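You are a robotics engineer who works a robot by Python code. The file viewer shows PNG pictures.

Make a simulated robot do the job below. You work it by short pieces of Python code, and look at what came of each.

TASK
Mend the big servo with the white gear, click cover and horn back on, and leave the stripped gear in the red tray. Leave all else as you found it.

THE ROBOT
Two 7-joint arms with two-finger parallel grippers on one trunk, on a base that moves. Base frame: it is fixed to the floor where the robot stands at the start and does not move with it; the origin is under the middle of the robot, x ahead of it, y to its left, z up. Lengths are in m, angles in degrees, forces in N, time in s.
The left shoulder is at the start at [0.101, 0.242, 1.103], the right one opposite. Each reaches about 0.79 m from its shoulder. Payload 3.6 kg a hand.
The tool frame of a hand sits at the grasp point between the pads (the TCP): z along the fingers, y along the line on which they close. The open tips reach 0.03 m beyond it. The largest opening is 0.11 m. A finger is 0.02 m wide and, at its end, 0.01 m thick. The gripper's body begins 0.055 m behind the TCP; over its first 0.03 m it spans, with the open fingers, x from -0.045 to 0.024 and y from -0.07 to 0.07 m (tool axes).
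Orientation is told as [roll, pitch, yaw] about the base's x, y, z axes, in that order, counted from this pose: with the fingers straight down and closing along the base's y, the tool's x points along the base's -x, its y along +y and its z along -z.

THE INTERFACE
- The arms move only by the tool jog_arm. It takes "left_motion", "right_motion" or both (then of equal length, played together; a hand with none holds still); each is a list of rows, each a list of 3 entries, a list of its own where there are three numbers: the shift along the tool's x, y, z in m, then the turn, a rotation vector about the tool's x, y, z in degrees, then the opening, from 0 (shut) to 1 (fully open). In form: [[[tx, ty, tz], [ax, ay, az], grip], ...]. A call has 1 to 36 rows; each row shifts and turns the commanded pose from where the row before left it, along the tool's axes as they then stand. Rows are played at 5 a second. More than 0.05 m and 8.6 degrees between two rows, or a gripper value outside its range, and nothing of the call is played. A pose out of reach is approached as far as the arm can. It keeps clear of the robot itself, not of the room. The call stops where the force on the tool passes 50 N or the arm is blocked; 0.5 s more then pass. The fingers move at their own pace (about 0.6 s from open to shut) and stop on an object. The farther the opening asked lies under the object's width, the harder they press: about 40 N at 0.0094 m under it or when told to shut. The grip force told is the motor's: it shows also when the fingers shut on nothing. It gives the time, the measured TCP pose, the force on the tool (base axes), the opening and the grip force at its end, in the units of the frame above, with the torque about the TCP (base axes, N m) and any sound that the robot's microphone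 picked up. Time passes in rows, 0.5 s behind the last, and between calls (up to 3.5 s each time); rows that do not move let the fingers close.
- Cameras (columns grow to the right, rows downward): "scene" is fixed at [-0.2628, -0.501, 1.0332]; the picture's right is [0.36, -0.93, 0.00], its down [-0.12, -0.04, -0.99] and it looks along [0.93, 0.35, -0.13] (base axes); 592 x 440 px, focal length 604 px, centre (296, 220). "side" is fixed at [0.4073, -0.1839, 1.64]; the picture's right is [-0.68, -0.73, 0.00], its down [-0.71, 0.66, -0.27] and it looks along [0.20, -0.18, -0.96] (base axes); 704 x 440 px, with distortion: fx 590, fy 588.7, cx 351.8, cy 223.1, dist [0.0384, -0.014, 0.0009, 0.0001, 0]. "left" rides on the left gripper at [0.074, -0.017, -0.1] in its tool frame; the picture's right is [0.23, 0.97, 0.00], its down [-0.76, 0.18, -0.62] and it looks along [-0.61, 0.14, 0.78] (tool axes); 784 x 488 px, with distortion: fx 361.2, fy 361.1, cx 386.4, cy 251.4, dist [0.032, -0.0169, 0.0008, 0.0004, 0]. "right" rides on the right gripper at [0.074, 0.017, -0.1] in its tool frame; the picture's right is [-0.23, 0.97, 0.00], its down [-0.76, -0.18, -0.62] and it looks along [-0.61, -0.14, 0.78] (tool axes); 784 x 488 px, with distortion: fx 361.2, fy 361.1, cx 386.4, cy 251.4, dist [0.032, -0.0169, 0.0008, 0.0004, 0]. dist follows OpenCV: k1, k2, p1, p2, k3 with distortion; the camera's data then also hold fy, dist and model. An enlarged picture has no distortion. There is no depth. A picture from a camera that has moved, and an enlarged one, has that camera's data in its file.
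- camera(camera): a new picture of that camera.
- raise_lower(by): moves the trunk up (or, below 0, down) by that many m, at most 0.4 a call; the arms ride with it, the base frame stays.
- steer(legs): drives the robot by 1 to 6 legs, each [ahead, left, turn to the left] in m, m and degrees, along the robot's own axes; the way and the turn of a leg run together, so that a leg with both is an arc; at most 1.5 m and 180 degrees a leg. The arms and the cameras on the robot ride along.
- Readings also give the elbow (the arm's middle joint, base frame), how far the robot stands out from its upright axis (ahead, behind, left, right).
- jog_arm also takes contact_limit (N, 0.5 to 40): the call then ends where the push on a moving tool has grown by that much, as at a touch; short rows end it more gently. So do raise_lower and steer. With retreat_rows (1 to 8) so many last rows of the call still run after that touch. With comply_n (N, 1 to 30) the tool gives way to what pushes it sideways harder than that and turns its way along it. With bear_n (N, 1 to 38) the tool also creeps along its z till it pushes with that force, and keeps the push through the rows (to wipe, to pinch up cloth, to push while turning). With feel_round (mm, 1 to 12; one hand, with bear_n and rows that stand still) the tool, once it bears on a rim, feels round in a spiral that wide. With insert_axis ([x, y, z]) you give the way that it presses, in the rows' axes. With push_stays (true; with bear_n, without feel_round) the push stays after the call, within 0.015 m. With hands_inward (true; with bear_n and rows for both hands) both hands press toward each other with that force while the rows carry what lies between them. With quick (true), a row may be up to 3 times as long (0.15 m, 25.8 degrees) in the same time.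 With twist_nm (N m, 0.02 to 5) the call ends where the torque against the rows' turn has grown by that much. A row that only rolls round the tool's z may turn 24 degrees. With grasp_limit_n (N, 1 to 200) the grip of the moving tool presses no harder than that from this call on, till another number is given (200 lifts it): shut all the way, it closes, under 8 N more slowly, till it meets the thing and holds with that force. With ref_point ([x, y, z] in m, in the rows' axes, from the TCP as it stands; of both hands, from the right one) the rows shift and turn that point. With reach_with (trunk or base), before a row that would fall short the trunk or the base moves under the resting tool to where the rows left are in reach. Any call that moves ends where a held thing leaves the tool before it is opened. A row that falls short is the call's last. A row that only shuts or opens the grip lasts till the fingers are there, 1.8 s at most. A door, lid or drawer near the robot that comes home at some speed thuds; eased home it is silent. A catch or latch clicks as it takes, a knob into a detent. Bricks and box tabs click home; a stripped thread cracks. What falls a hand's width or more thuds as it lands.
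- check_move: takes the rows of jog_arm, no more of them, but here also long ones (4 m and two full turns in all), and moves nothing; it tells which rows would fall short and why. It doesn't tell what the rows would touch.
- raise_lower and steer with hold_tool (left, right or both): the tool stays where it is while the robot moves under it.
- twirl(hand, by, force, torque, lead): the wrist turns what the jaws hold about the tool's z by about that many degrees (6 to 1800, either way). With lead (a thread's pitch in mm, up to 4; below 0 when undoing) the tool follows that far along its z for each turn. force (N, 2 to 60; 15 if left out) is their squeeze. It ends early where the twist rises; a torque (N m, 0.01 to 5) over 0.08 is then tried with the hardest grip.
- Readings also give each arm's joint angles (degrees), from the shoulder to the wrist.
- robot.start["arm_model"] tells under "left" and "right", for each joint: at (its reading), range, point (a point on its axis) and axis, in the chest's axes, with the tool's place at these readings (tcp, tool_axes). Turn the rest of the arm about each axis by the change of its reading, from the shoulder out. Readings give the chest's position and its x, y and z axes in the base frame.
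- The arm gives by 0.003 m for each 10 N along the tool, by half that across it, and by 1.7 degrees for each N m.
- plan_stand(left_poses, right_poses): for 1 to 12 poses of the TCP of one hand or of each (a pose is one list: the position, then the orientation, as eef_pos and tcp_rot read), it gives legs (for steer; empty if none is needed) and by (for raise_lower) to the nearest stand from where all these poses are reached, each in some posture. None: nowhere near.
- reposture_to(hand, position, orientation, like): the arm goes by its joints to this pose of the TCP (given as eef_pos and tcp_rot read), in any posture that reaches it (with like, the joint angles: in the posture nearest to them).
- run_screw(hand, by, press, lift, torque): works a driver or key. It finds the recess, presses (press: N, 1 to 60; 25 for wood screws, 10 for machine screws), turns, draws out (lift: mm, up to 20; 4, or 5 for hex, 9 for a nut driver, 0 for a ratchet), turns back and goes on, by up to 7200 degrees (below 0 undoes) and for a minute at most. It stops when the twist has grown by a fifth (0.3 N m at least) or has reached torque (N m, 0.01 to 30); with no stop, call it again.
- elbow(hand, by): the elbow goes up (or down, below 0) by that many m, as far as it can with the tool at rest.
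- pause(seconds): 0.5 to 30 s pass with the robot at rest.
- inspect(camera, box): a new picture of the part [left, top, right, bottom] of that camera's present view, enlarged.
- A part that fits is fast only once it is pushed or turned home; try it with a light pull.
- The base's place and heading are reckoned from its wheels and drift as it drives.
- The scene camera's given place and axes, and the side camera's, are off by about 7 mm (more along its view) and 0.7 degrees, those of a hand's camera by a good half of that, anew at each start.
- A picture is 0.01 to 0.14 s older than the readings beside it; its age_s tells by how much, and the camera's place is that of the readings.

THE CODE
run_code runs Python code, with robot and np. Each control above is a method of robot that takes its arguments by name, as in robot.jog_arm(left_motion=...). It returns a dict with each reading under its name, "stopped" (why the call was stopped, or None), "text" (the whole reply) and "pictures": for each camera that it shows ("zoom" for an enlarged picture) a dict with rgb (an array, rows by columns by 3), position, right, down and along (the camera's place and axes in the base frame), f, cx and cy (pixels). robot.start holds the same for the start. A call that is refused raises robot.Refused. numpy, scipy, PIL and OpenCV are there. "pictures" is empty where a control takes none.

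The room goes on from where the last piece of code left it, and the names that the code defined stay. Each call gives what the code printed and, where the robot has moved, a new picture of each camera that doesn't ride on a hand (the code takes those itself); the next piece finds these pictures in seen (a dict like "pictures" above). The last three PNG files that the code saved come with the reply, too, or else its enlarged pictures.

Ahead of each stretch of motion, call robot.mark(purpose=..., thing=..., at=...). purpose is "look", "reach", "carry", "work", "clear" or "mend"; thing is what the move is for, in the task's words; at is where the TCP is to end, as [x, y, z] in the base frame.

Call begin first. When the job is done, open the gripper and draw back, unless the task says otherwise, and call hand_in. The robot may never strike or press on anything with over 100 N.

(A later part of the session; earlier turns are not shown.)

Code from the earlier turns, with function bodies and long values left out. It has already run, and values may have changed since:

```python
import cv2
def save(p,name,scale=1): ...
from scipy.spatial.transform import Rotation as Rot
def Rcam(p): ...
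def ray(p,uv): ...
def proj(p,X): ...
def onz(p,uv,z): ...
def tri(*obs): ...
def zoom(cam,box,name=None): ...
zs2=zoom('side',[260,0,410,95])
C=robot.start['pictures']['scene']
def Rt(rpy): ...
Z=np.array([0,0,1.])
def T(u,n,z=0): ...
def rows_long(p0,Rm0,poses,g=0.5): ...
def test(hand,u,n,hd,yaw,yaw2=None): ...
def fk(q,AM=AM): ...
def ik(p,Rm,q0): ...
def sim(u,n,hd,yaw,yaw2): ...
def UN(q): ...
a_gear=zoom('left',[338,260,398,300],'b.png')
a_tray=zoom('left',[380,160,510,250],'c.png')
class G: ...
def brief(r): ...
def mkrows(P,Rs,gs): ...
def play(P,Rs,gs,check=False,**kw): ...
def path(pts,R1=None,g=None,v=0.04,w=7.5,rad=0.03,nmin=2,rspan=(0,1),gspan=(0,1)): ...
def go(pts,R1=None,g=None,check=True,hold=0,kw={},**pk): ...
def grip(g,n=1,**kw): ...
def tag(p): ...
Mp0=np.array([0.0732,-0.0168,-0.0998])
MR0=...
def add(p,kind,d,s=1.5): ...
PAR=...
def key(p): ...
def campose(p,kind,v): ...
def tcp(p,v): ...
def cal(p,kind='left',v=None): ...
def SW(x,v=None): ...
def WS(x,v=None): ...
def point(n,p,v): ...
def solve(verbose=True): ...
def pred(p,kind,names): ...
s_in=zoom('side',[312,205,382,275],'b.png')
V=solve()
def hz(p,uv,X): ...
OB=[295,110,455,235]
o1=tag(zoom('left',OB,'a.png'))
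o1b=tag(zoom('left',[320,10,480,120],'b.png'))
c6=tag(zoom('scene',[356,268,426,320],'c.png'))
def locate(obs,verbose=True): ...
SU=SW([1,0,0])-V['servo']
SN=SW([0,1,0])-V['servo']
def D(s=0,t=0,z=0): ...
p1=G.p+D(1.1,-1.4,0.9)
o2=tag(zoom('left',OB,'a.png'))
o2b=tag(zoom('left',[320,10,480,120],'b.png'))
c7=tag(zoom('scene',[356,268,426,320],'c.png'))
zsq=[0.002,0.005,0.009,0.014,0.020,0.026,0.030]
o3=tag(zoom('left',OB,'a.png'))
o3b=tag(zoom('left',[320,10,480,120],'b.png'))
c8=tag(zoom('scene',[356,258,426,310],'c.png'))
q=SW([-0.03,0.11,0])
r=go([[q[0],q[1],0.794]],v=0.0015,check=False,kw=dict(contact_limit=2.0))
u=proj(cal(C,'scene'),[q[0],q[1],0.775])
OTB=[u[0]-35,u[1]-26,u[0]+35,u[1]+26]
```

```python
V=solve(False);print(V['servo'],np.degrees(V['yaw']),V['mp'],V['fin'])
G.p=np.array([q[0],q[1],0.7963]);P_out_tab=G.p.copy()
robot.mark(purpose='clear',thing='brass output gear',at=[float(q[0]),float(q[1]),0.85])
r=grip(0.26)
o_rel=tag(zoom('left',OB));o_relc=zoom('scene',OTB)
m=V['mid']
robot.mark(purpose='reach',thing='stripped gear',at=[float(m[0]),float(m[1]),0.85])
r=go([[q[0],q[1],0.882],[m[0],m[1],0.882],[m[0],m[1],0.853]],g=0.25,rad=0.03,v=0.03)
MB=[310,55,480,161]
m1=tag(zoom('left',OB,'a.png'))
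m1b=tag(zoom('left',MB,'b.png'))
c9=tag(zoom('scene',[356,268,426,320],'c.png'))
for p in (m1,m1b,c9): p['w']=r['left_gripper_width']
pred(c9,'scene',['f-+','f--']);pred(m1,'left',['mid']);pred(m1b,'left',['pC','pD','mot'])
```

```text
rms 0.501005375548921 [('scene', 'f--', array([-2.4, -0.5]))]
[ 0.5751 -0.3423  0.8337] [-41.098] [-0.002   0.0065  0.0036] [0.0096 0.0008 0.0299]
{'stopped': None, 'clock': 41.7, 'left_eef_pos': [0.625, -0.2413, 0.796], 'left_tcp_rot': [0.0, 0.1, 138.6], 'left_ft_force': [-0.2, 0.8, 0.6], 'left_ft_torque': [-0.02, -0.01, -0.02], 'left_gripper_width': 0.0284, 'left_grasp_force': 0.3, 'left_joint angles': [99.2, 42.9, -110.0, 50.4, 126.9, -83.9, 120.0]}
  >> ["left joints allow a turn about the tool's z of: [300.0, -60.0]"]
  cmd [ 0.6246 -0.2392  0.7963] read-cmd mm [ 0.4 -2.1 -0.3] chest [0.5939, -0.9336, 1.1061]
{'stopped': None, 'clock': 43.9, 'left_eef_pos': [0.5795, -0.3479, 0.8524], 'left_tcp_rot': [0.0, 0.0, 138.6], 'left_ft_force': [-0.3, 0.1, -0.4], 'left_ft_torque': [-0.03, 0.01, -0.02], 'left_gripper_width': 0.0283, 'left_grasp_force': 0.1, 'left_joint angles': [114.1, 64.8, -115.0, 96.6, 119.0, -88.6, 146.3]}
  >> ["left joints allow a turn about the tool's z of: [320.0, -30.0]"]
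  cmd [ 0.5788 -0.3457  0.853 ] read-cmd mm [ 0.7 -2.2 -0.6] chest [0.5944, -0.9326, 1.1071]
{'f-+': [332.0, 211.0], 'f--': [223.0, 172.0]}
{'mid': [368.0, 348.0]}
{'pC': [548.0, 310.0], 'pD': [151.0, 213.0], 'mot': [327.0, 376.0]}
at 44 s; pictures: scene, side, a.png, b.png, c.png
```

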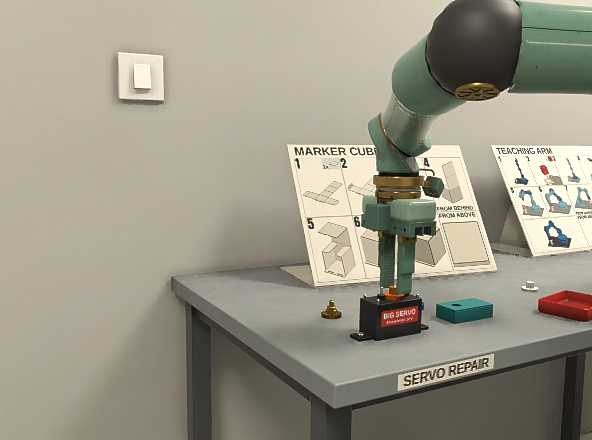

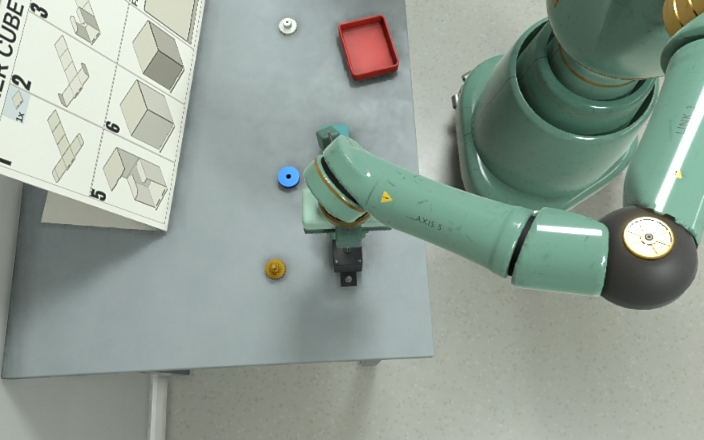

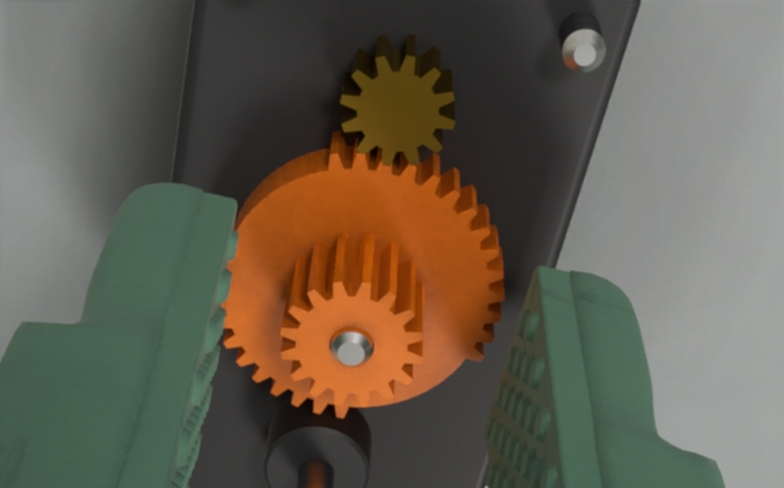

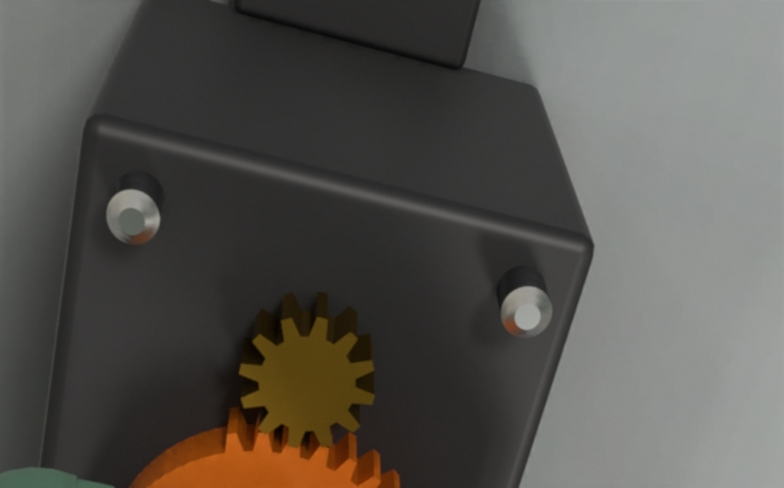

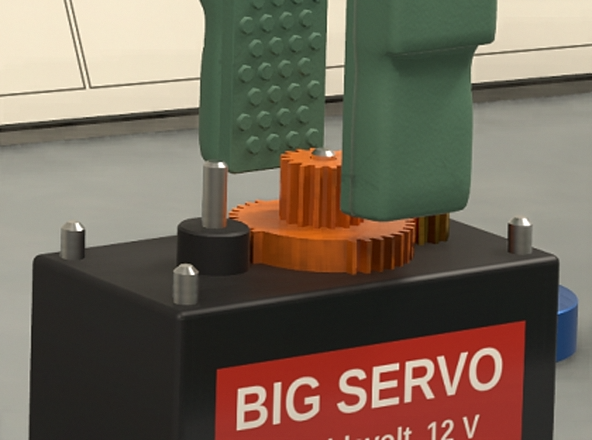

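```python
ob=[(m1,dict(mid=(350,353))),(m1b,dict(pD=(131,221),pC=(527,317),mot=(307,381)))]
tp,tR=locate(ob)
for p,d in ob: add(p,'left',d)
add(c9,'scene',{'f-+':(340,213),'f--':(229,173)},2)
e=V['mid']-tp;e[2]=0.8505-tp[2];print(e)
p1=G.p+e
r=play([G.p+e*0.6,p1,p1],[G.R]*3,[0.23,0.18,0.0],grasp_limit_n=25)
P_mid=G.p.copy()
m2=tag(zoom('left',OB,'a.png'));m2b=tag(zoom('left',MB))
robot.mark(purpose='carry',thing='stripped gear: to the red tray',at=[0.796,-0.598,0.802])
zsq=[0.002,0.005,0.009,0.014,0.020,0.026,0.030]
r=play([G.p+[0,0,d] for d in zsq],[G.R]*len(zsq),[0]*len(zsq))
m3=tag(zoom('left',OB,'b.png'));m3b=tag(zoom('left',MB,'c.png'))
qq=cal(a_tray)
tc=np.array([onz(qq,uv,0.78) for uv in [(126,88),(668,97),(590,442),(112,434)]]);print(tc,tc.mean(0))
qq=cal(zs2,'side')
tc2=np.array([onz(qq,uv,0.78) for uv in [(365,110),(580,65),(652,303),(434,353)]]);print(tc2,tc2.mean(0),V['gear'])
```

```text
tcp [ 0.5786 -0.3475  0.8532] servo mm [ 6.05 -1.65 19.47] tcp-cmd [-0.23 -1.76  0.16] rot [ 0.02 -0.01  0.04] tip(servo mm) [  6.04  -1.64 -10.53] res 1.7
[ 0.0002  0.0018 -0.0027]
{'stopped': None, 'clock': 45.2, 'left_eef_pos': [0.5793, -0.3447, 0.8503], 'left_tcp_rot': [0.3, 0.1, 139.1], 'left_ft_force': [-0.9, -0.5, 0.0], 'left_ft_torque': [-0.03, 0.01, 0.03], 'left_gripper_width': 0.0116, 'left_grasp_force': 23.3, 'left_joint angles': [113.6, 64.3, -115.0, 95.5, 119.3, -88.5, 146.0]}
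  >> ["left joints allow a turn about the tool's z of: [320.0, -30.0]"]
  cmd [ 0.5791 -0.344   0.8503] read-cmd mm [ 0.2 -0.7 -0. ] chest [0.5942, -0.9327, 1.1071]
{'stopped': None, 'clock': 47.0, 'left_eef_pos': [0.5788, -0.344, 0.879], 'left_tcp_rot': [0.3, 0.0, 139.1], 'left_ft_force': [-0.7, 0.3, 0.7], 'left_ft_torque': [-0.02, 0.0, -0.02], 'left_gripper_width': 0.0116, 'left_grasp_force': 23.1, 'left_joint angles': [117.2, 65.0, -114.2, 96.4, 122.8, -93.5, 147.9]}
  >> ["left joints allow a turn about the tool's z of: [330.0, -30.0]"]
  cmd [ 0.5791 -0.344   0.8803] read-cmd mm [-0.3 -0.  -1.3] chest [0.5944, -0.9326, 1.1071]
[[ 0.8195 -0.659   0.78  ]
 [ 0.7323 -0.6112  0.78  ]
 [ 0.7702 -0.5412  0.78  ]
 [ 0.8577 -0.5895  0.78  ]] [ 0.7949 -0.6002  0.78  ]
[[ 0.8583 -0.59    0.78  ]
 [ 0.8186 -0.6586  0.78  ]
 [ 0.7328 -0.6095  0.78  ]
 [ 0.7712 -0.5409  0.78  ]] [ 0.7952 -0.5998  0.78  ] [ 0.9223 -0.5335  0.7748]
at 47 s; pictures: scene, side, a.png, b.png, c.png
```

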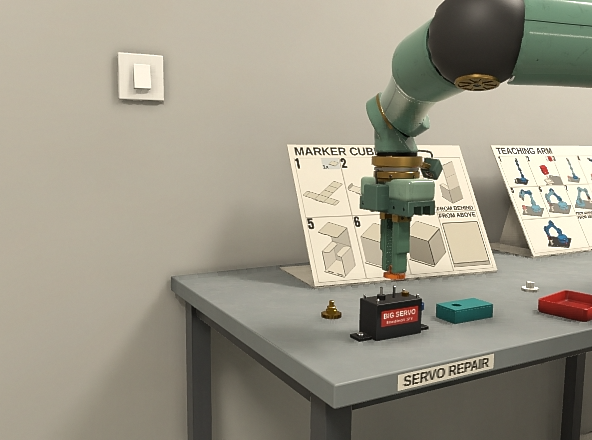

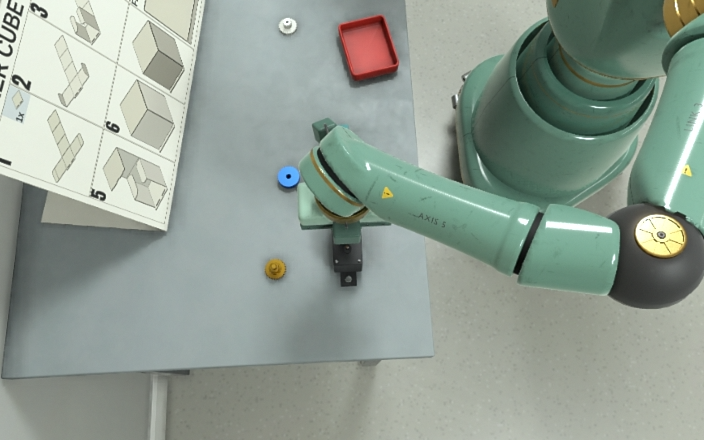

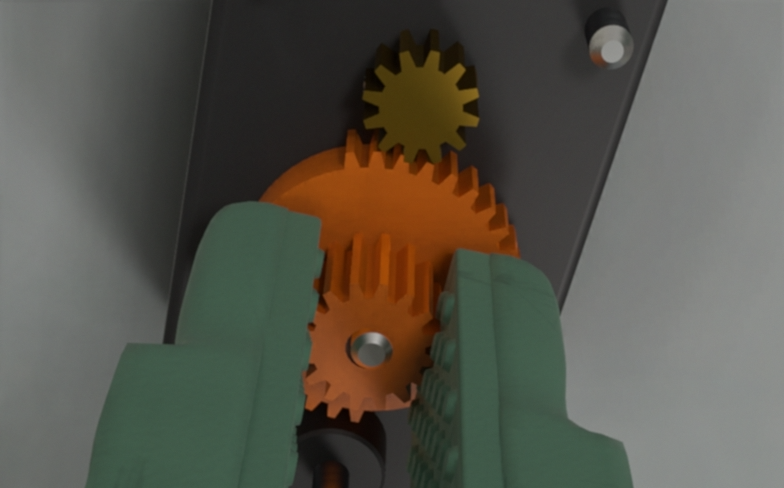

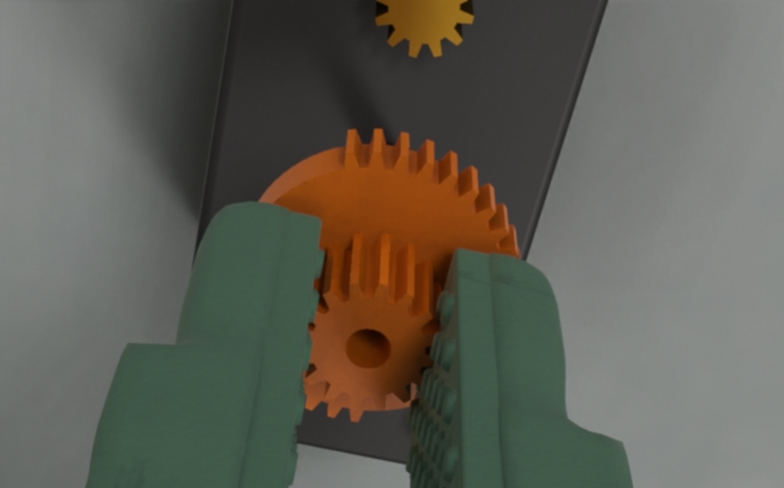

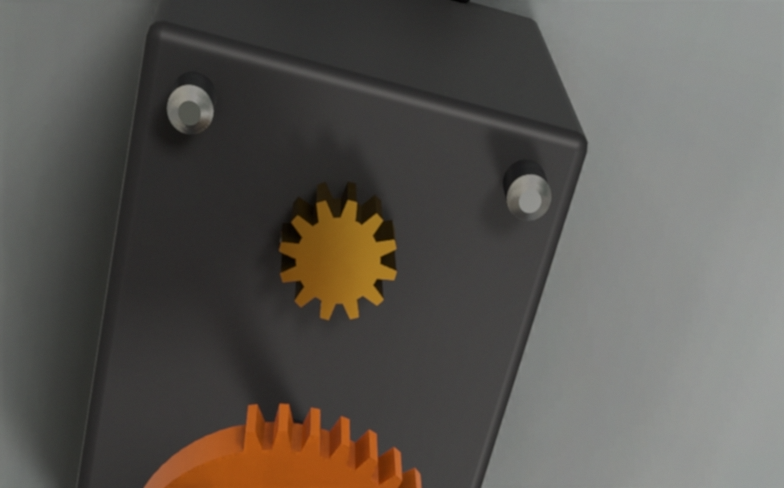

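```python
ob=[(m3b,dict(pD=(189,112),pC=(530,202),mot=(338,261)))]
tp,tR=locate(ob)
for p,d in ob: add(p,'left',d)
q=np.array([0.795,-0.600,0])
r=go([[q[0],q[1],0.875],[q[0],q[1],0.806]],Rt([0,0,110]),rad=0.045)
r=go([[q[0],q[1],0.797]],v=0.0015,check=False,kw=dict(contact_limit=2.0))
pl=tag(robot.camera(camera='left')['pictures']['left']);save(pl,'l.png')
s_in2=zoom('side',[312,205,382,275],'b.png')
c_in2=zoom('scene',[356,268,426,320],'c.png')
```

```text
tcp [ 0.5788 -0.3449  0.88  ] servo mm [ 4.48  0.42 46.33] tcp-cmd [-0.29 -0.93 -0.31] rot [ 0.02 -0.03  0.16] tip(servo mm) [ 4.48  0.44 16.33] res 1.3
{'stopped': None, 'clock': 50.1, 'left_eef_pos': [0.795, -0.6011, 0.8056], 'left_tcp_rot': [0.0, 0.1, 110.3], 'left_ft_force': [0.5, 0.1, -0.5], 'left_ft_torque': [0.03, 0.0, 0.03], 'left_gripper_width': 0.0116, 'left_grasp_force': 22.8, 'left_joint angles': [105.7, 21.1, -112.8, 103.9, 110.0, -80.6, 167.2]}
  >> ["left joints allow a turn about the tool's z of: [350.0, -30.0]"]
  cmd [ 0.795 -0.6    0.806] read-cmd mm [ 0.  -1.1 -0.4] chest [0.5944, -0.9332, 1.1079]
{'stopped': "stopped in row 6 (left hand): the force on the tool changed by as much as was asked; the commanded pose now lies on the row's line, as far along as the tool got", 'clock': 51.7, 'left_eef_pos': [0.7959, -0.6008, 0.8032], 'left_tcp_rot': [0.1, 0.2, 110.3], 'left_ft_force': [-0.4, 0.0, -1.2], 'left_ft_torque': [-0.01, -0.03, 0.02], 'left_gripper_width': 0.0116, 'left_grasp_force': 23.3, 'left_joint angles': [105.2, 20.9, -113.0, 103.6, 109.5, -80.3, 167.2]}
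  >> ["left joints allow a turn about the tool's z of: [350.0, -20.0]", "stopped in row 6 (left hand): the force on the tool changed by as much as was asked; the commanded pose now lies on the row's line, as far along as the tool got"]
  cmd [ 0.795 -0.6    0.797] read-cmd mm [ 0.9 -0.8  6.2] chest [0.5944, -0.9333, 1.1079]
at 52 s; pictures: scene, side, l.png, b.png, c.png
```

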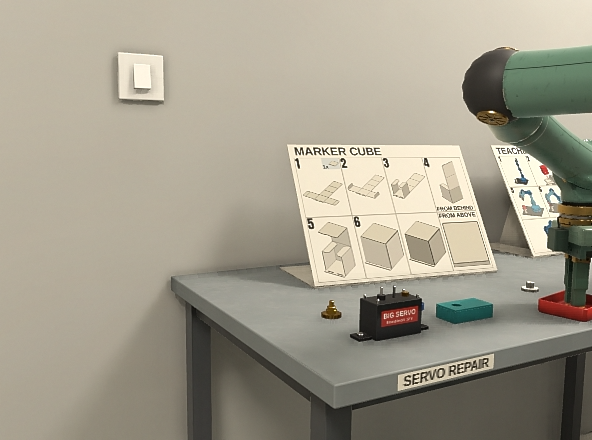

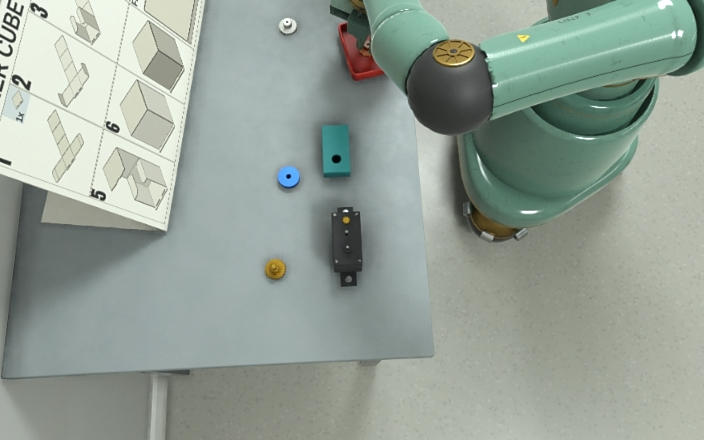

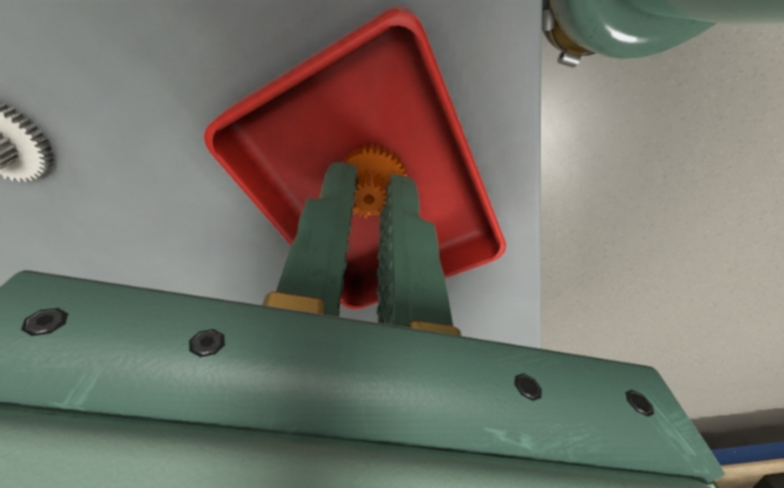

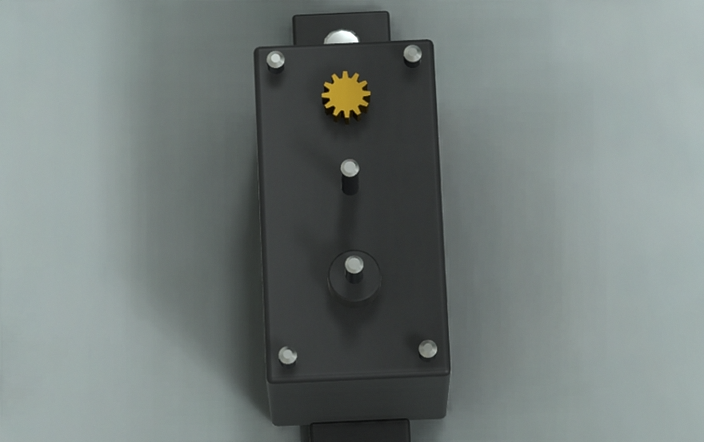

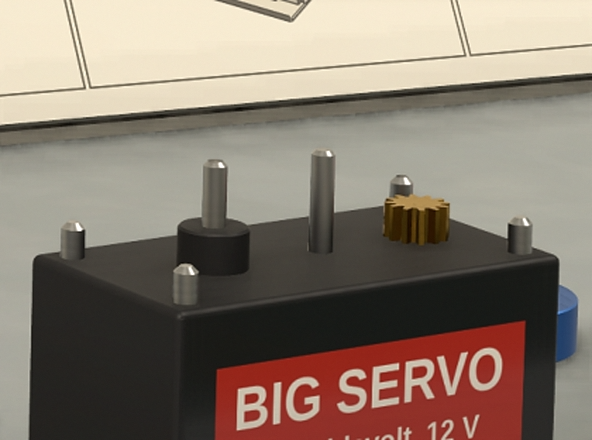

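```python
G.p=np.array([q[0],q[1],0.8022])
PAR['opin']=(tri((cal(s_in2,'side'),(354,264)),(cal(c_in2,'scene'),(215,160)))[0],0.02)
add(s_in2,'side',dict(opin=(354,264)));add(c_in2,'scene',dict(opin=(215,160)))
V=solve(False);print(V['servo'],np.degrees(V['yaw']),WS(V['opin'])*1000,WS(V['mid'])*1000,WS(V['shaft'])*1000,V['gear'])
from scipy.ndimage import map_coordinates
def topview(qq,Cn,half=0.02,n=440,ax=None):
    a,b=ax if ax is not None else (SU,SN)
    g=np.linspace(-half,half,n);X=Cn+g[None,:,None]*a-g[:,None,None]*b
    uv=proj(qq,X.reshape(-1,3)).reshape(n,n,2).astype(np.float32)
    return cv2.remap(qq['rgb'],uv[...,0],uv[...,1],cv2.INTER_LINEAR)
def phase(qq,Cn,rad,ns,a0=0,a1=360):
    th=np.radians(np.linspace(a0,a1,1440,endpoint=False));X=Cn+rad*(np.cos(th)[:,None]*SU+np.sin(th)[:,None]*SN)
    uv=proj(qq,X);I=map_coordinates(qq['rgb'].mean(2),[uv[:,1],uv[:,0]],order=1);I=I-I.mean()
    cs=[(n,(I*np.exp(1j*n*th)).mean()) for n in ns];n,c=max(cs,key=lambda x:abs(x[1]))
    return n,round(float(np.degrees(np.angle(c))/n),2),round(float(abs(c)),1)
qg=cal(a_gear);gt=onz(qg,(391,331),0.7755)
print('white',phase(qg,gt-[0,0,0.010],0.0152,range(30,46)),phase(qg,gt,0.0064,range(12,20)))
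qm=cal(m3b);print('motor',phase(qm,V['mot'],0.0048,range(9,16)))
qm=cal(m1);print('orange',phase(qm,V['mid']-[0,0,0.0008],0.0064,range(12,20)),phase(qm,V['mid']-[0,0,0.0108],0.0152,[38],-75.8,-18.95))
qo=cal(s_in,'side');print('brass',phase(qo,np.r_[V['shaft'][:2],V['servo'][2]-0.0095],0.0152,range(30,46),50,310))
save(np.hstack([topview(qg,gt-[0,0,0.010]),topview(qm,V['mid']-[0,0,0.0108]+SU*0.008,0.022)]),'a.png')
```

```text
rms 0.5105045242580605 [('scene', 'f--', array([-2.6, -0.5]))]
[ 0.5752 -0.342   0.8337] [-41.1069] [-17.5013  -0.087   -3.7815] [ 5.0551 -0.0965 -4.7731] [-17.2828  -0.1916  11.0697] [ 0.9224 -0.5334  0.7749]
white (38, 2.81, 17.9) (16, 8.43, 25.3)
motor (12, -0.47, 18.6)
orange (16, -0.42, 11.6) (38, 0.62, 9.9)
brass (38, 0.27, 23.5)
at 52 s; pictures: a.png
```

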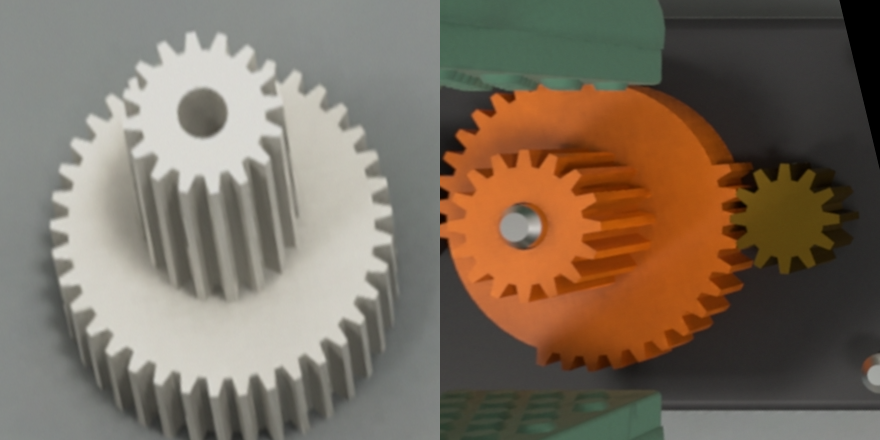

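```python
robot.mark(purpose='clear',thing='stripped gear in the red tray',at=[float(q[0]),float(q[1]),0.845])
r=grip(0.25)
w=V['gear']
robot.mark(purpose='reach',thing='white gear',at=[float(w[0]),float(w[1]),0.799])
r=go([[q[0],q[1],0.845],[w[0],w[1],0.845],[w[0],w[1],0.803]],Rt([0,0,108.3]),g=0.28,rad=0.03,v=0.03)
w1=tag(zoom('left',OB,'a.png'))
w1c=tag(zoom('scene',[500,258,560,303],'c.png'))
```

```text
{'stopped': None, 'clock': 52.3, 'left_eef_pos': [0.7943, -0.6029, 0.8023], 'left_tcp_rot': [0.1, 0.2, 110.3], 'left_ft_force': [0.6, 0.1, 0.3], 'left_ft_torque': [-0.01, -0.04, 0.0], 'left_gripper_width': 0.0282, 'left_grasp_force': 0.1, 'left_joint angles': [105.2, 20.9, -113.1, 103.6, 109.4, -80.3, 167.4]}
  >> ["left joints allow a turn about the tool's z of: [350.0, -20.0]"]
  cmd [ 0.795  -0.6     0.8022] read-cmd mm [-0.7 -2.9  0.1] chest [0.5944, -0.9332, 1.1079]
{'stopped': None, 'clock': 54.6, 'left_eef_pos': [0.9226, -0.5333, 0.8036], 'left_tcp_rot': [0.2, 0.1, 108.3], 'left_ft_force': [0.3, -0.4, -0.2], 'left_ft_torque': [0.0, -0.02, 0.01], 'left_gripper_width': 0.0312, 'left_grasp_force': 0.1, 'left_joint angles': [98.6, 2.0, -106.1, 56.1, 121.3, -88.1, 139.4]}
  >> ["left joints allow a turn about the tool's z of: [320.0, -50.0]"]
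  cmd [ 0.9224 -0.5334  0.803 ] read-cmd mm [0.2 0.1 0.6] chest [0.5945, -0.9332, 1.1079]
at 55 s; pictures: scene, side, a.png, c.png
```

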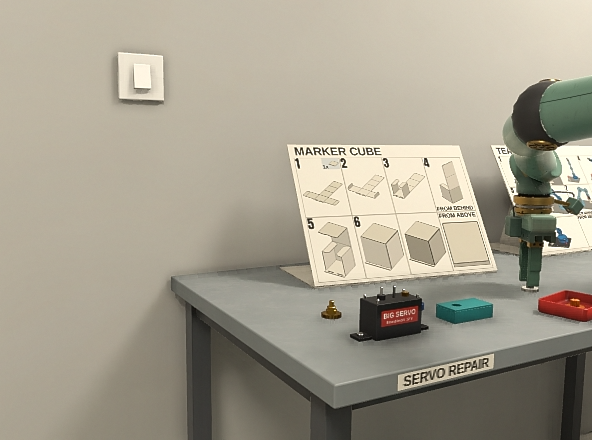

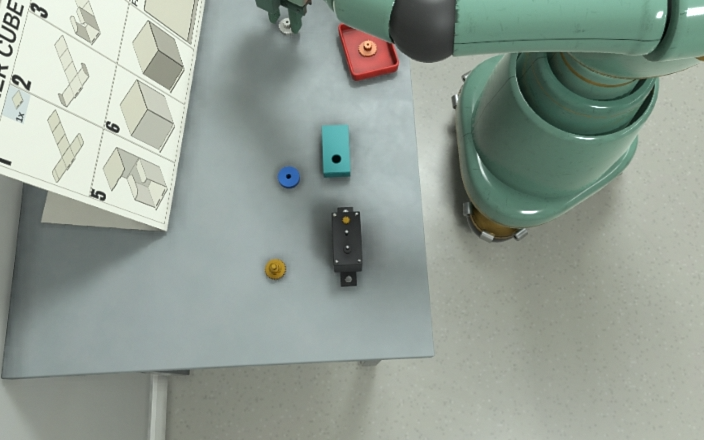

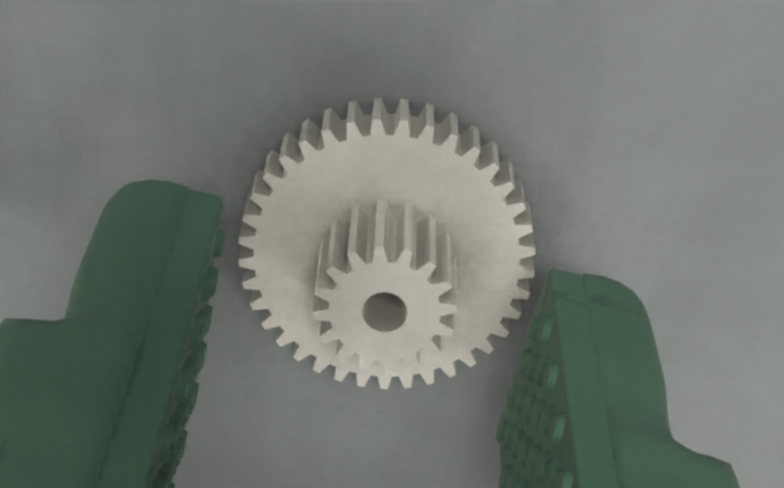

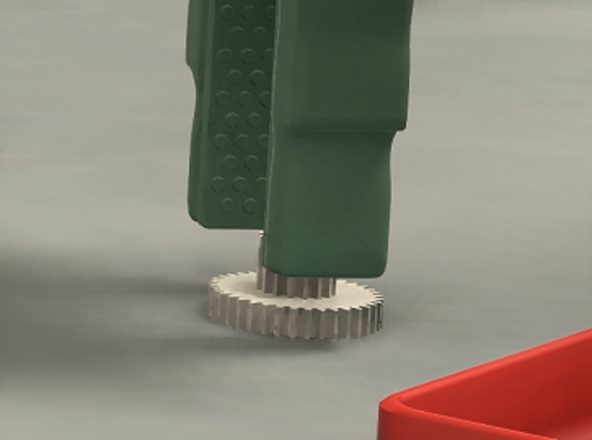

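```python
def intool(p,uv,zt):
    qq=dict(p);Rm=Rot.from_rotvec(V['mr']).as_matrix()@MR0
    qq.update(position=Mp0+V['mp'],right=Rm[:,0],down=Rm[:,1],along=Rm[:,2]);return onz(qq,uv,zt)
print('orange hole in tool',intool(m3,(368,348),0.0222))
x=intool(w1,(384,311.5),0.803-0.776);print('white',x)
e=G.R@np.array([x[0],x[1],0.0045]);p1=G.p+e
r=play([G.p+e*0.6,p1,p1],[G.R]*3,[0.24,0.18,0.0],grasp_limit_n=25)
w2=tag(zoom('left',OB,'a.png'))
w2c=tag(zoom('scene',[500,258,560,303],'c.png'))
```

```text
orange hole in tool [ 0.0011 -0.0001  0.0222]
white [0.0027 0.001  0.027 ]
{'stopped': None, 'clock': 56.0, 'left_eef_pos': [0.9227, -0.5373, 0.7993], 'left_tcp_rot': [0.2, 0.1, 108.3], 'left_ft_force': [0.6, 0.5, 0.5], 'left_ft_torque': [0.01, -0.01, -0.01], 'left_gripper_width': 0.0117, 'left_grasp_force': 21.8, 'left_joint angles': [98.1, 1.6, -106.2, 56.0, 120.9, -87.7, 139.6]}
  >> ["left joints allow a turn about the tool's z of: [320.0, -50.0]"]
  cmd [ 0.9224 -0.5363  0.7985] read-cmd mm [ 0.3 -1.   0.8] chest [0.5944, -0.9333, 1.1079]
at 56 s; pictures: scene, side, a.png, c.png
```

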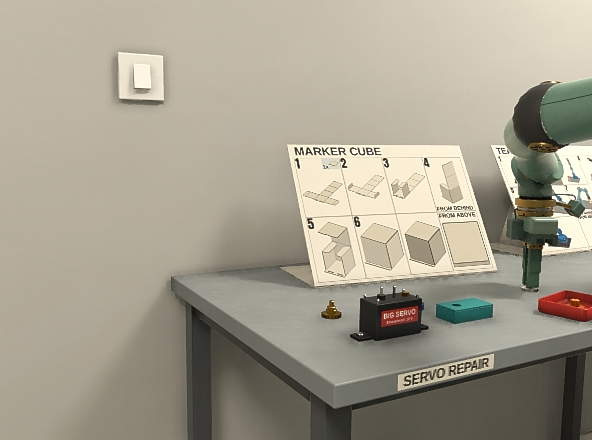

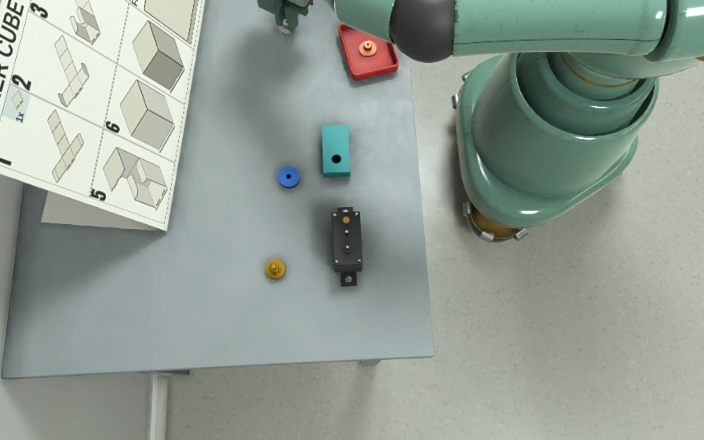

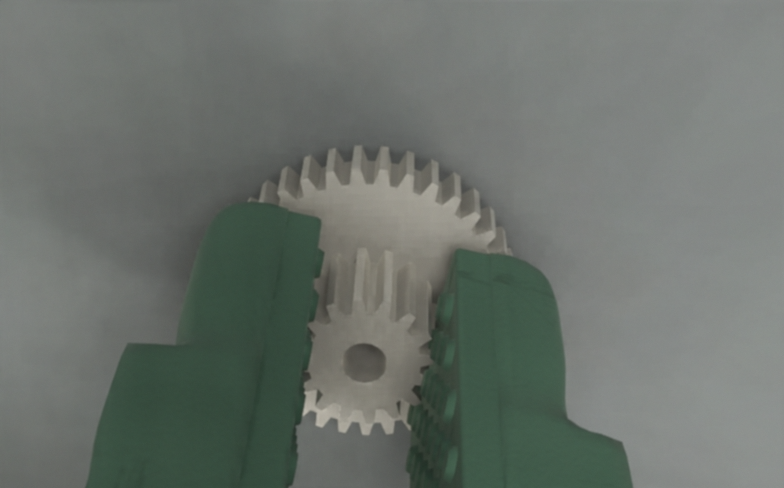

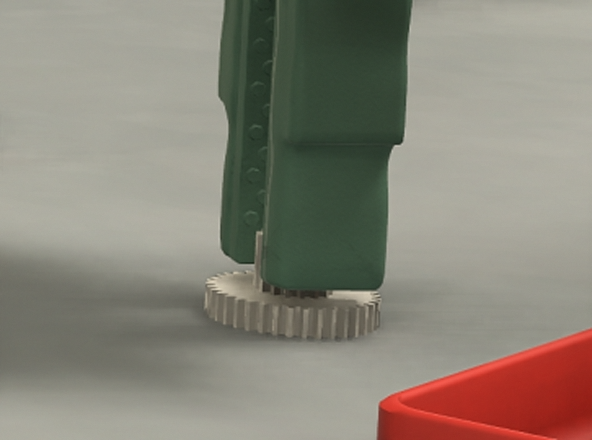

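```python
xw=intool(w2,(365,362),0.0226);print(xw)
m=V['mid'];R1=Rt([0,0,138.7]);t=m-R1@np.array([xw[0],xw[1],0])
robot.mark(purpose='carry',thing='white gear: onto the middle pin of the servo',at=[float(t[0]),float(t[1]),0.8505])
r=go([[G.p[0],G.p[1],0.865],[t[0]+0.05*SU[0],t[1]+0.05*SU[1],0.892],[t[0],t[1],0.892],[t[0],t[1],0.8705]],R1,rad=0.04,v=0.04)
w3=tag(zoom('left',OB,'a.png'));w3b=tag(zoom('left',MB,'b.png'))
w3c=tag(zoom('scene',[366,262,422,304],'c.png'))
for p in (w3,w3b,w3c): p['w']=r['left_gripper_width']
pred(w3b,'left',['pC','pD','mot']);pred(w3c,'scene',['mid','f-+'])
```

```text
[-0.0007 -0.0001  0.0226]
{'stopped': None, 'clock': 59.5, 'left_eef_pos': [0.5797, -0.3461, 0.8704], 'left_tcp_rot': [0.1, -0.1, 138.5], 'left_ft_force': [0.0, 0.4, -0.3], 'left_ft_torque': [-0.01, -0.04, -0.02], 'left_gripper_width': 0.0117, 'left_grasp_force': 22.1, 'left_joint angles': [113.2, 65.1, -111.0, 96.4, 120.7, -93.1, 147.8]}
  >> ["left joints allow a turn about the tool's z of: [330.0, -30.0]"]
  cmd [ 0.5794 -0.3459  0.8705] read-cmd mm [ 0.3 -0.2 -0.1] chest [0.5942, -0.9332, 1.1079]
{'pC': [526.0, 246.0], 'pD': [167.0, 158.0], 'mot': [326.0, 308.0]}
{'mid': [298.0, 250.0], 'f-+': [278.0, 183.0]}
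at 59 s; pictures: scene, side, a.png, b.png, c.png
```

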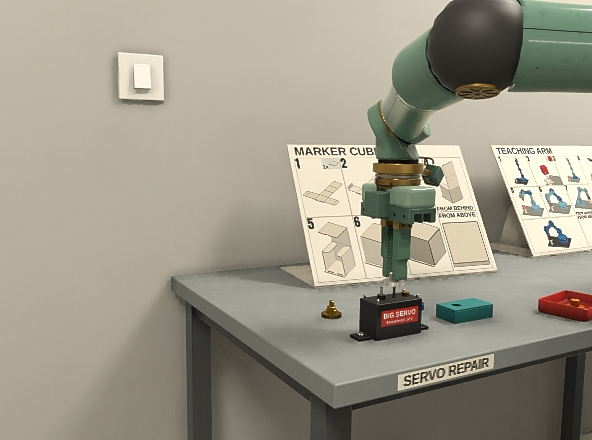

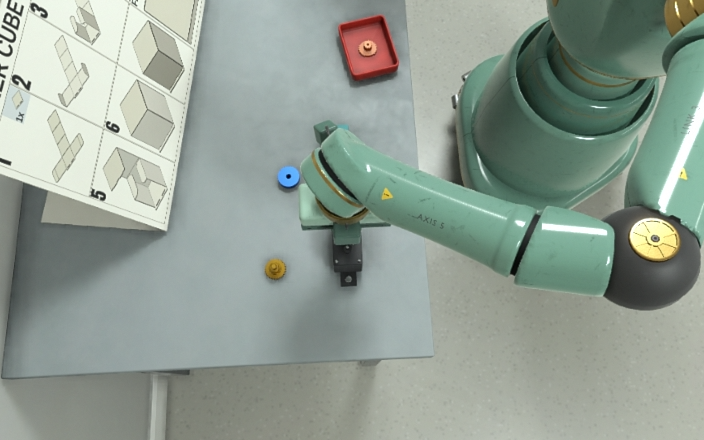

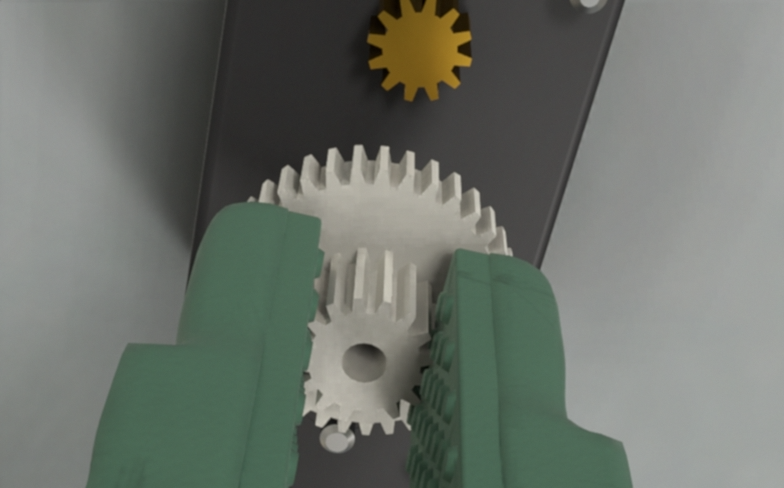

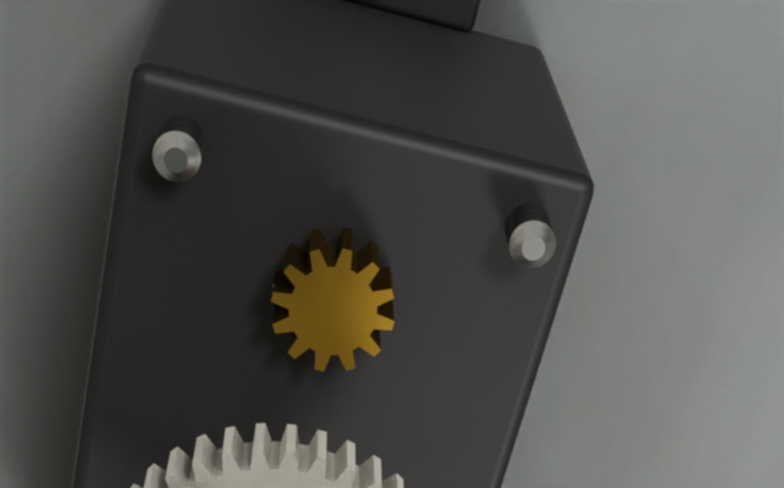

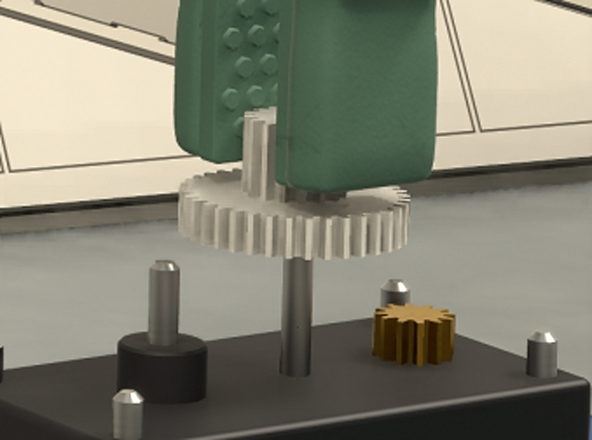

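```python
ob=[(w3,dict(opin=(336,440.5))),(w3b,dict(pD=(175.5,160),pC=(533,248.5),mot=(333,311)))]
tp,tR=locate(ob)
for zt in (0.0222,0.0226,0.023):
    x=intool(w3,(364.5,362),zt);hb=tp+tR@(x+[0,0,0.016]);print(zt,(WS(hb)-WS(V['mid']))*1000,proj(cal(w3c,'scene'),hb))
o_,v_=ray(cal(w3c,'scene'),(298,250));print(v_@SU,v_@SN)
qq=cal(w3);x=intool(w3,(364.5,362),0.0226);print(phase(qq,tp+tR@(x+[0,0,0.010]),0.0152,[38],-37.9,37.9),phase(qq,tp+tR@(x+[0,0,0.010]),0.0152,[38],180-14.2,180+14.2))
```

```text
tcp [ 0.5801 -0.3457  0.8713] servo mm [ 6.07  0.43 37.61] tcp-cmd [0.62 0.23 0.84] rot [0.07 0.01 0.14] tip(servo mm) [6.04 0.46 7.61] res 1.4
0.0222 [0.5117 0.6961 4.185 ] [299.1896 218.3568]
0.0226 [0.2689 0.6624 3.7852] [297.8275 221.4705]
0.023 [0.0262 0.6286 3.3855] [296.4651 224.5849]
0.599821152864432 0.7648464900247975
(38, -3.37, 17.1) (38, 0.79, 21.2)
at 59 s; pictures: none, as the robot has not moved
```

```python
for p,d in ob: add(p,'left',d)
p0=G.p+D(0.1,-0.65,0)
zsq=[1,2,3,4,5,7,10,13,15,16.5,18,19,20,21,22]
r=play([p0+D(0,0,-d) for d in zsq],[G.R]*len(zsq),[0]*len(zsq),contact_limit=3.5)
if r['stopped']: G.p=np.r_[p0[:2],r['left_eef_pos'][2]]
w4=tag(zoom('left',OB,'a.png'));w4b=tag(zoom('left',MB,'b.png'))
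w4c=tag(zoom('scene',[356,268,426,320],'c.png'))
```

```text
{'stopped': "stopped in row 7 (left hand): the force on the tool changed by as much as was asked; the commanded pose now lies on the row's line, as far along as the tool got", 'clock': 61.3, 'left_eef_pos': [0.5792, -0.3476, 0.8673], 'left_tcp_rot': [0.0, -0.1, 138.5], 'left_ft_force': [0.1, 1.5, 1.1], 'left_ft_torque': [0.05, -0.02, -0.01], 'left_gripper_width': 0.0117, 'left_grasp_force': 22.0, 'left_joint angles': [114.1, 65.1, -112.7, 96.8, 120.3, -91.7, 147.6]}
  >> ["left joints allow a turn about the tool's z of: [330.0, -30.0]", "stopped in row 7 (left hand): the force on the tool changed by as much as was asked; the commanded pose now lies on the row's line, as far along as the tool got"]
  cmd [ 0.5791 -0.3465  0.8485] read-cmd mm [ 0.1 -1.1 18.8] chest [0.5943, -0.9331, 1.1079]
at 61 s; pictures: scene, side, a.png, b.png, c.png
```

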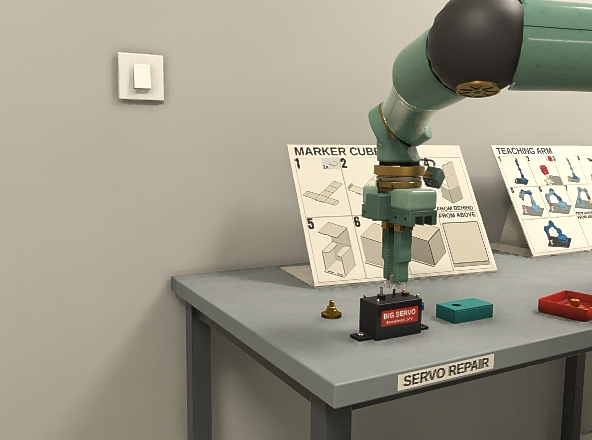

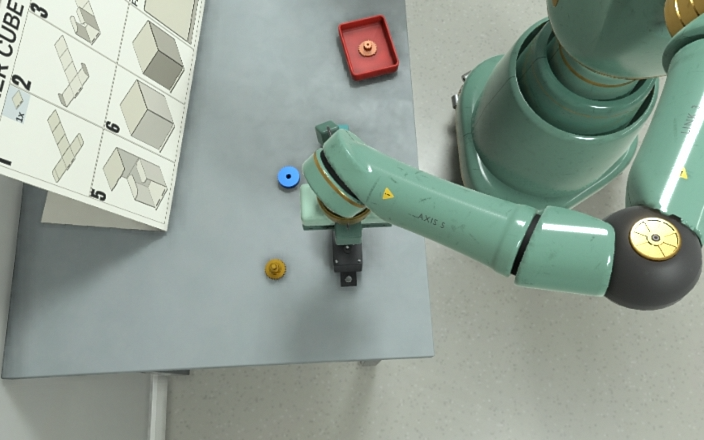

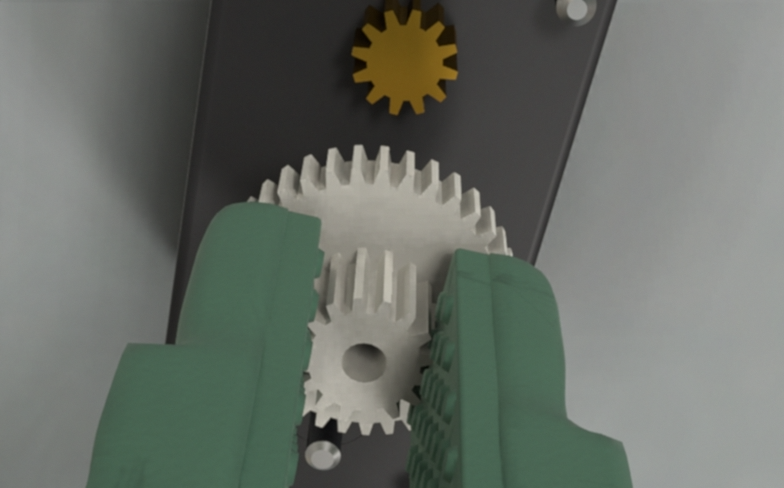

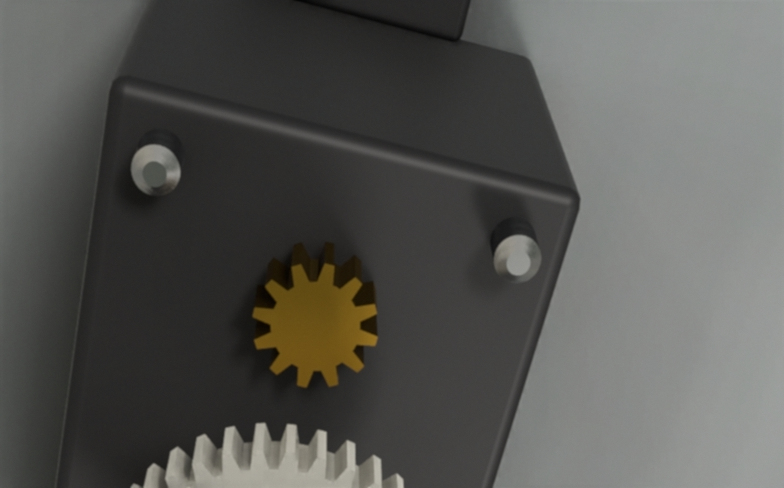

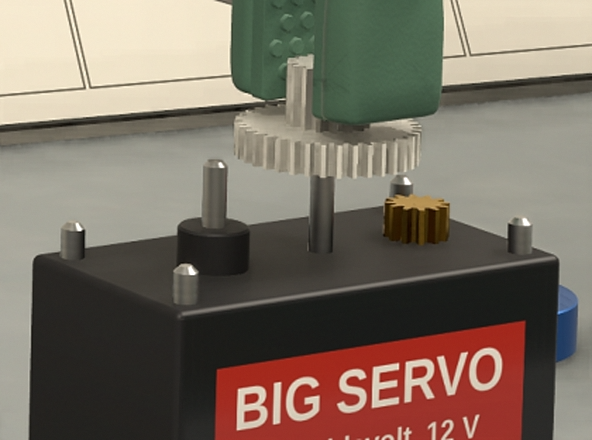

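```python
ob=[(w4,dict(opin=(322.5,458))),(w4b,dict(pD=(154,174),pC=(518.5,264),mot=(315,326)))]
tp,tR=locate(ob)
for zt in (0.0222,0.0226,0.023):
    x=intool(w3,(364.5,362),zt);hb=tp+tR@(x+[0,0,0.016]);print(zt,(WS(hb)-WS(V['mid']))*1000,proj(cal(w4c,'scene'),hb))
```

```text
tcp [ 0.5796 -0.3471  0.8681] servo mm [ 6.66 -0.96 34.4 ] tcp-cmd [ 0.5  -0.65  0.82] rot [0.07 0.03 0.1 ] tip(servo mm) [ 6.62 -0.94  4.4 ] res 1.4
0.0222 [ 1.0941 -0.7067  0.9714] [331.3728 145.7102]
0.0226 [ 0.8513 -0.7403  0.5717] [330.2727 148.2271]
0.023 [ 0.6084 -0.774   0.172 ] [329.1723 150.7446]
at 61 s; pictures: none, as the robot has not moved
```

```python
p0=G.p+D(-0.45,0.75,0)
zsq=[0,0.5,1.5,2.5,4,6,9,12,14,15.5,17,18,19]
r=play([p0+D(0,0,-d) for d in zsq],[G.R]*len(zsq),[0]*len(zsq),contact_limit=4)
if r['stopped']: G.p=np.r_[p0[:2],r['left_eef_pos'][2]]
w5=tag(zoom('left',OB,'a.png'));w5b=tag(zoom('left',MB,'b.png'))
w5c=tag(zoom('scene',[356,268,426,320],'c.png'))
```

```text
{'stopped': "stopped in row 13 (left hand): the force on the tool changed by as much as was asked; the commanded pose now lies on the row's line, as far along as the tool got", 'clock': 64.5, 'left_eef_pos': [0.5791, -0.3468, 0.8498], 'left_tcp_rot': [0.1, 0.0, 138.5], 'left_ft_force': [-0.8, -1.5, 1.8], 'left_ft_torque': [-0.03, -0.01, 0.0], 'left_gripper_width': 0.0117, 'left_grasp_force': 22.7, 'left_joint angles': [111.6, 64.5, -112.7, 95.7, 118.5, -89.1, 146.2]}
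  >> ["left joints allow a turn about the tool's z of: [320.0, -30.0]", "stopped in row 13 (left hand): the force on the tool changed by as much as was asked; the commanded pose now lies on the row's line, as far along as the tool got"]
  cmd [ 0.5792 -0.3456  0.8483] read-cmd mm [-0.1 -1.2  1.5] chest [0.5942, -0.9334, 1.1079]
at 64 s; pictures: scene, side, a.png, b.png, c.png
```

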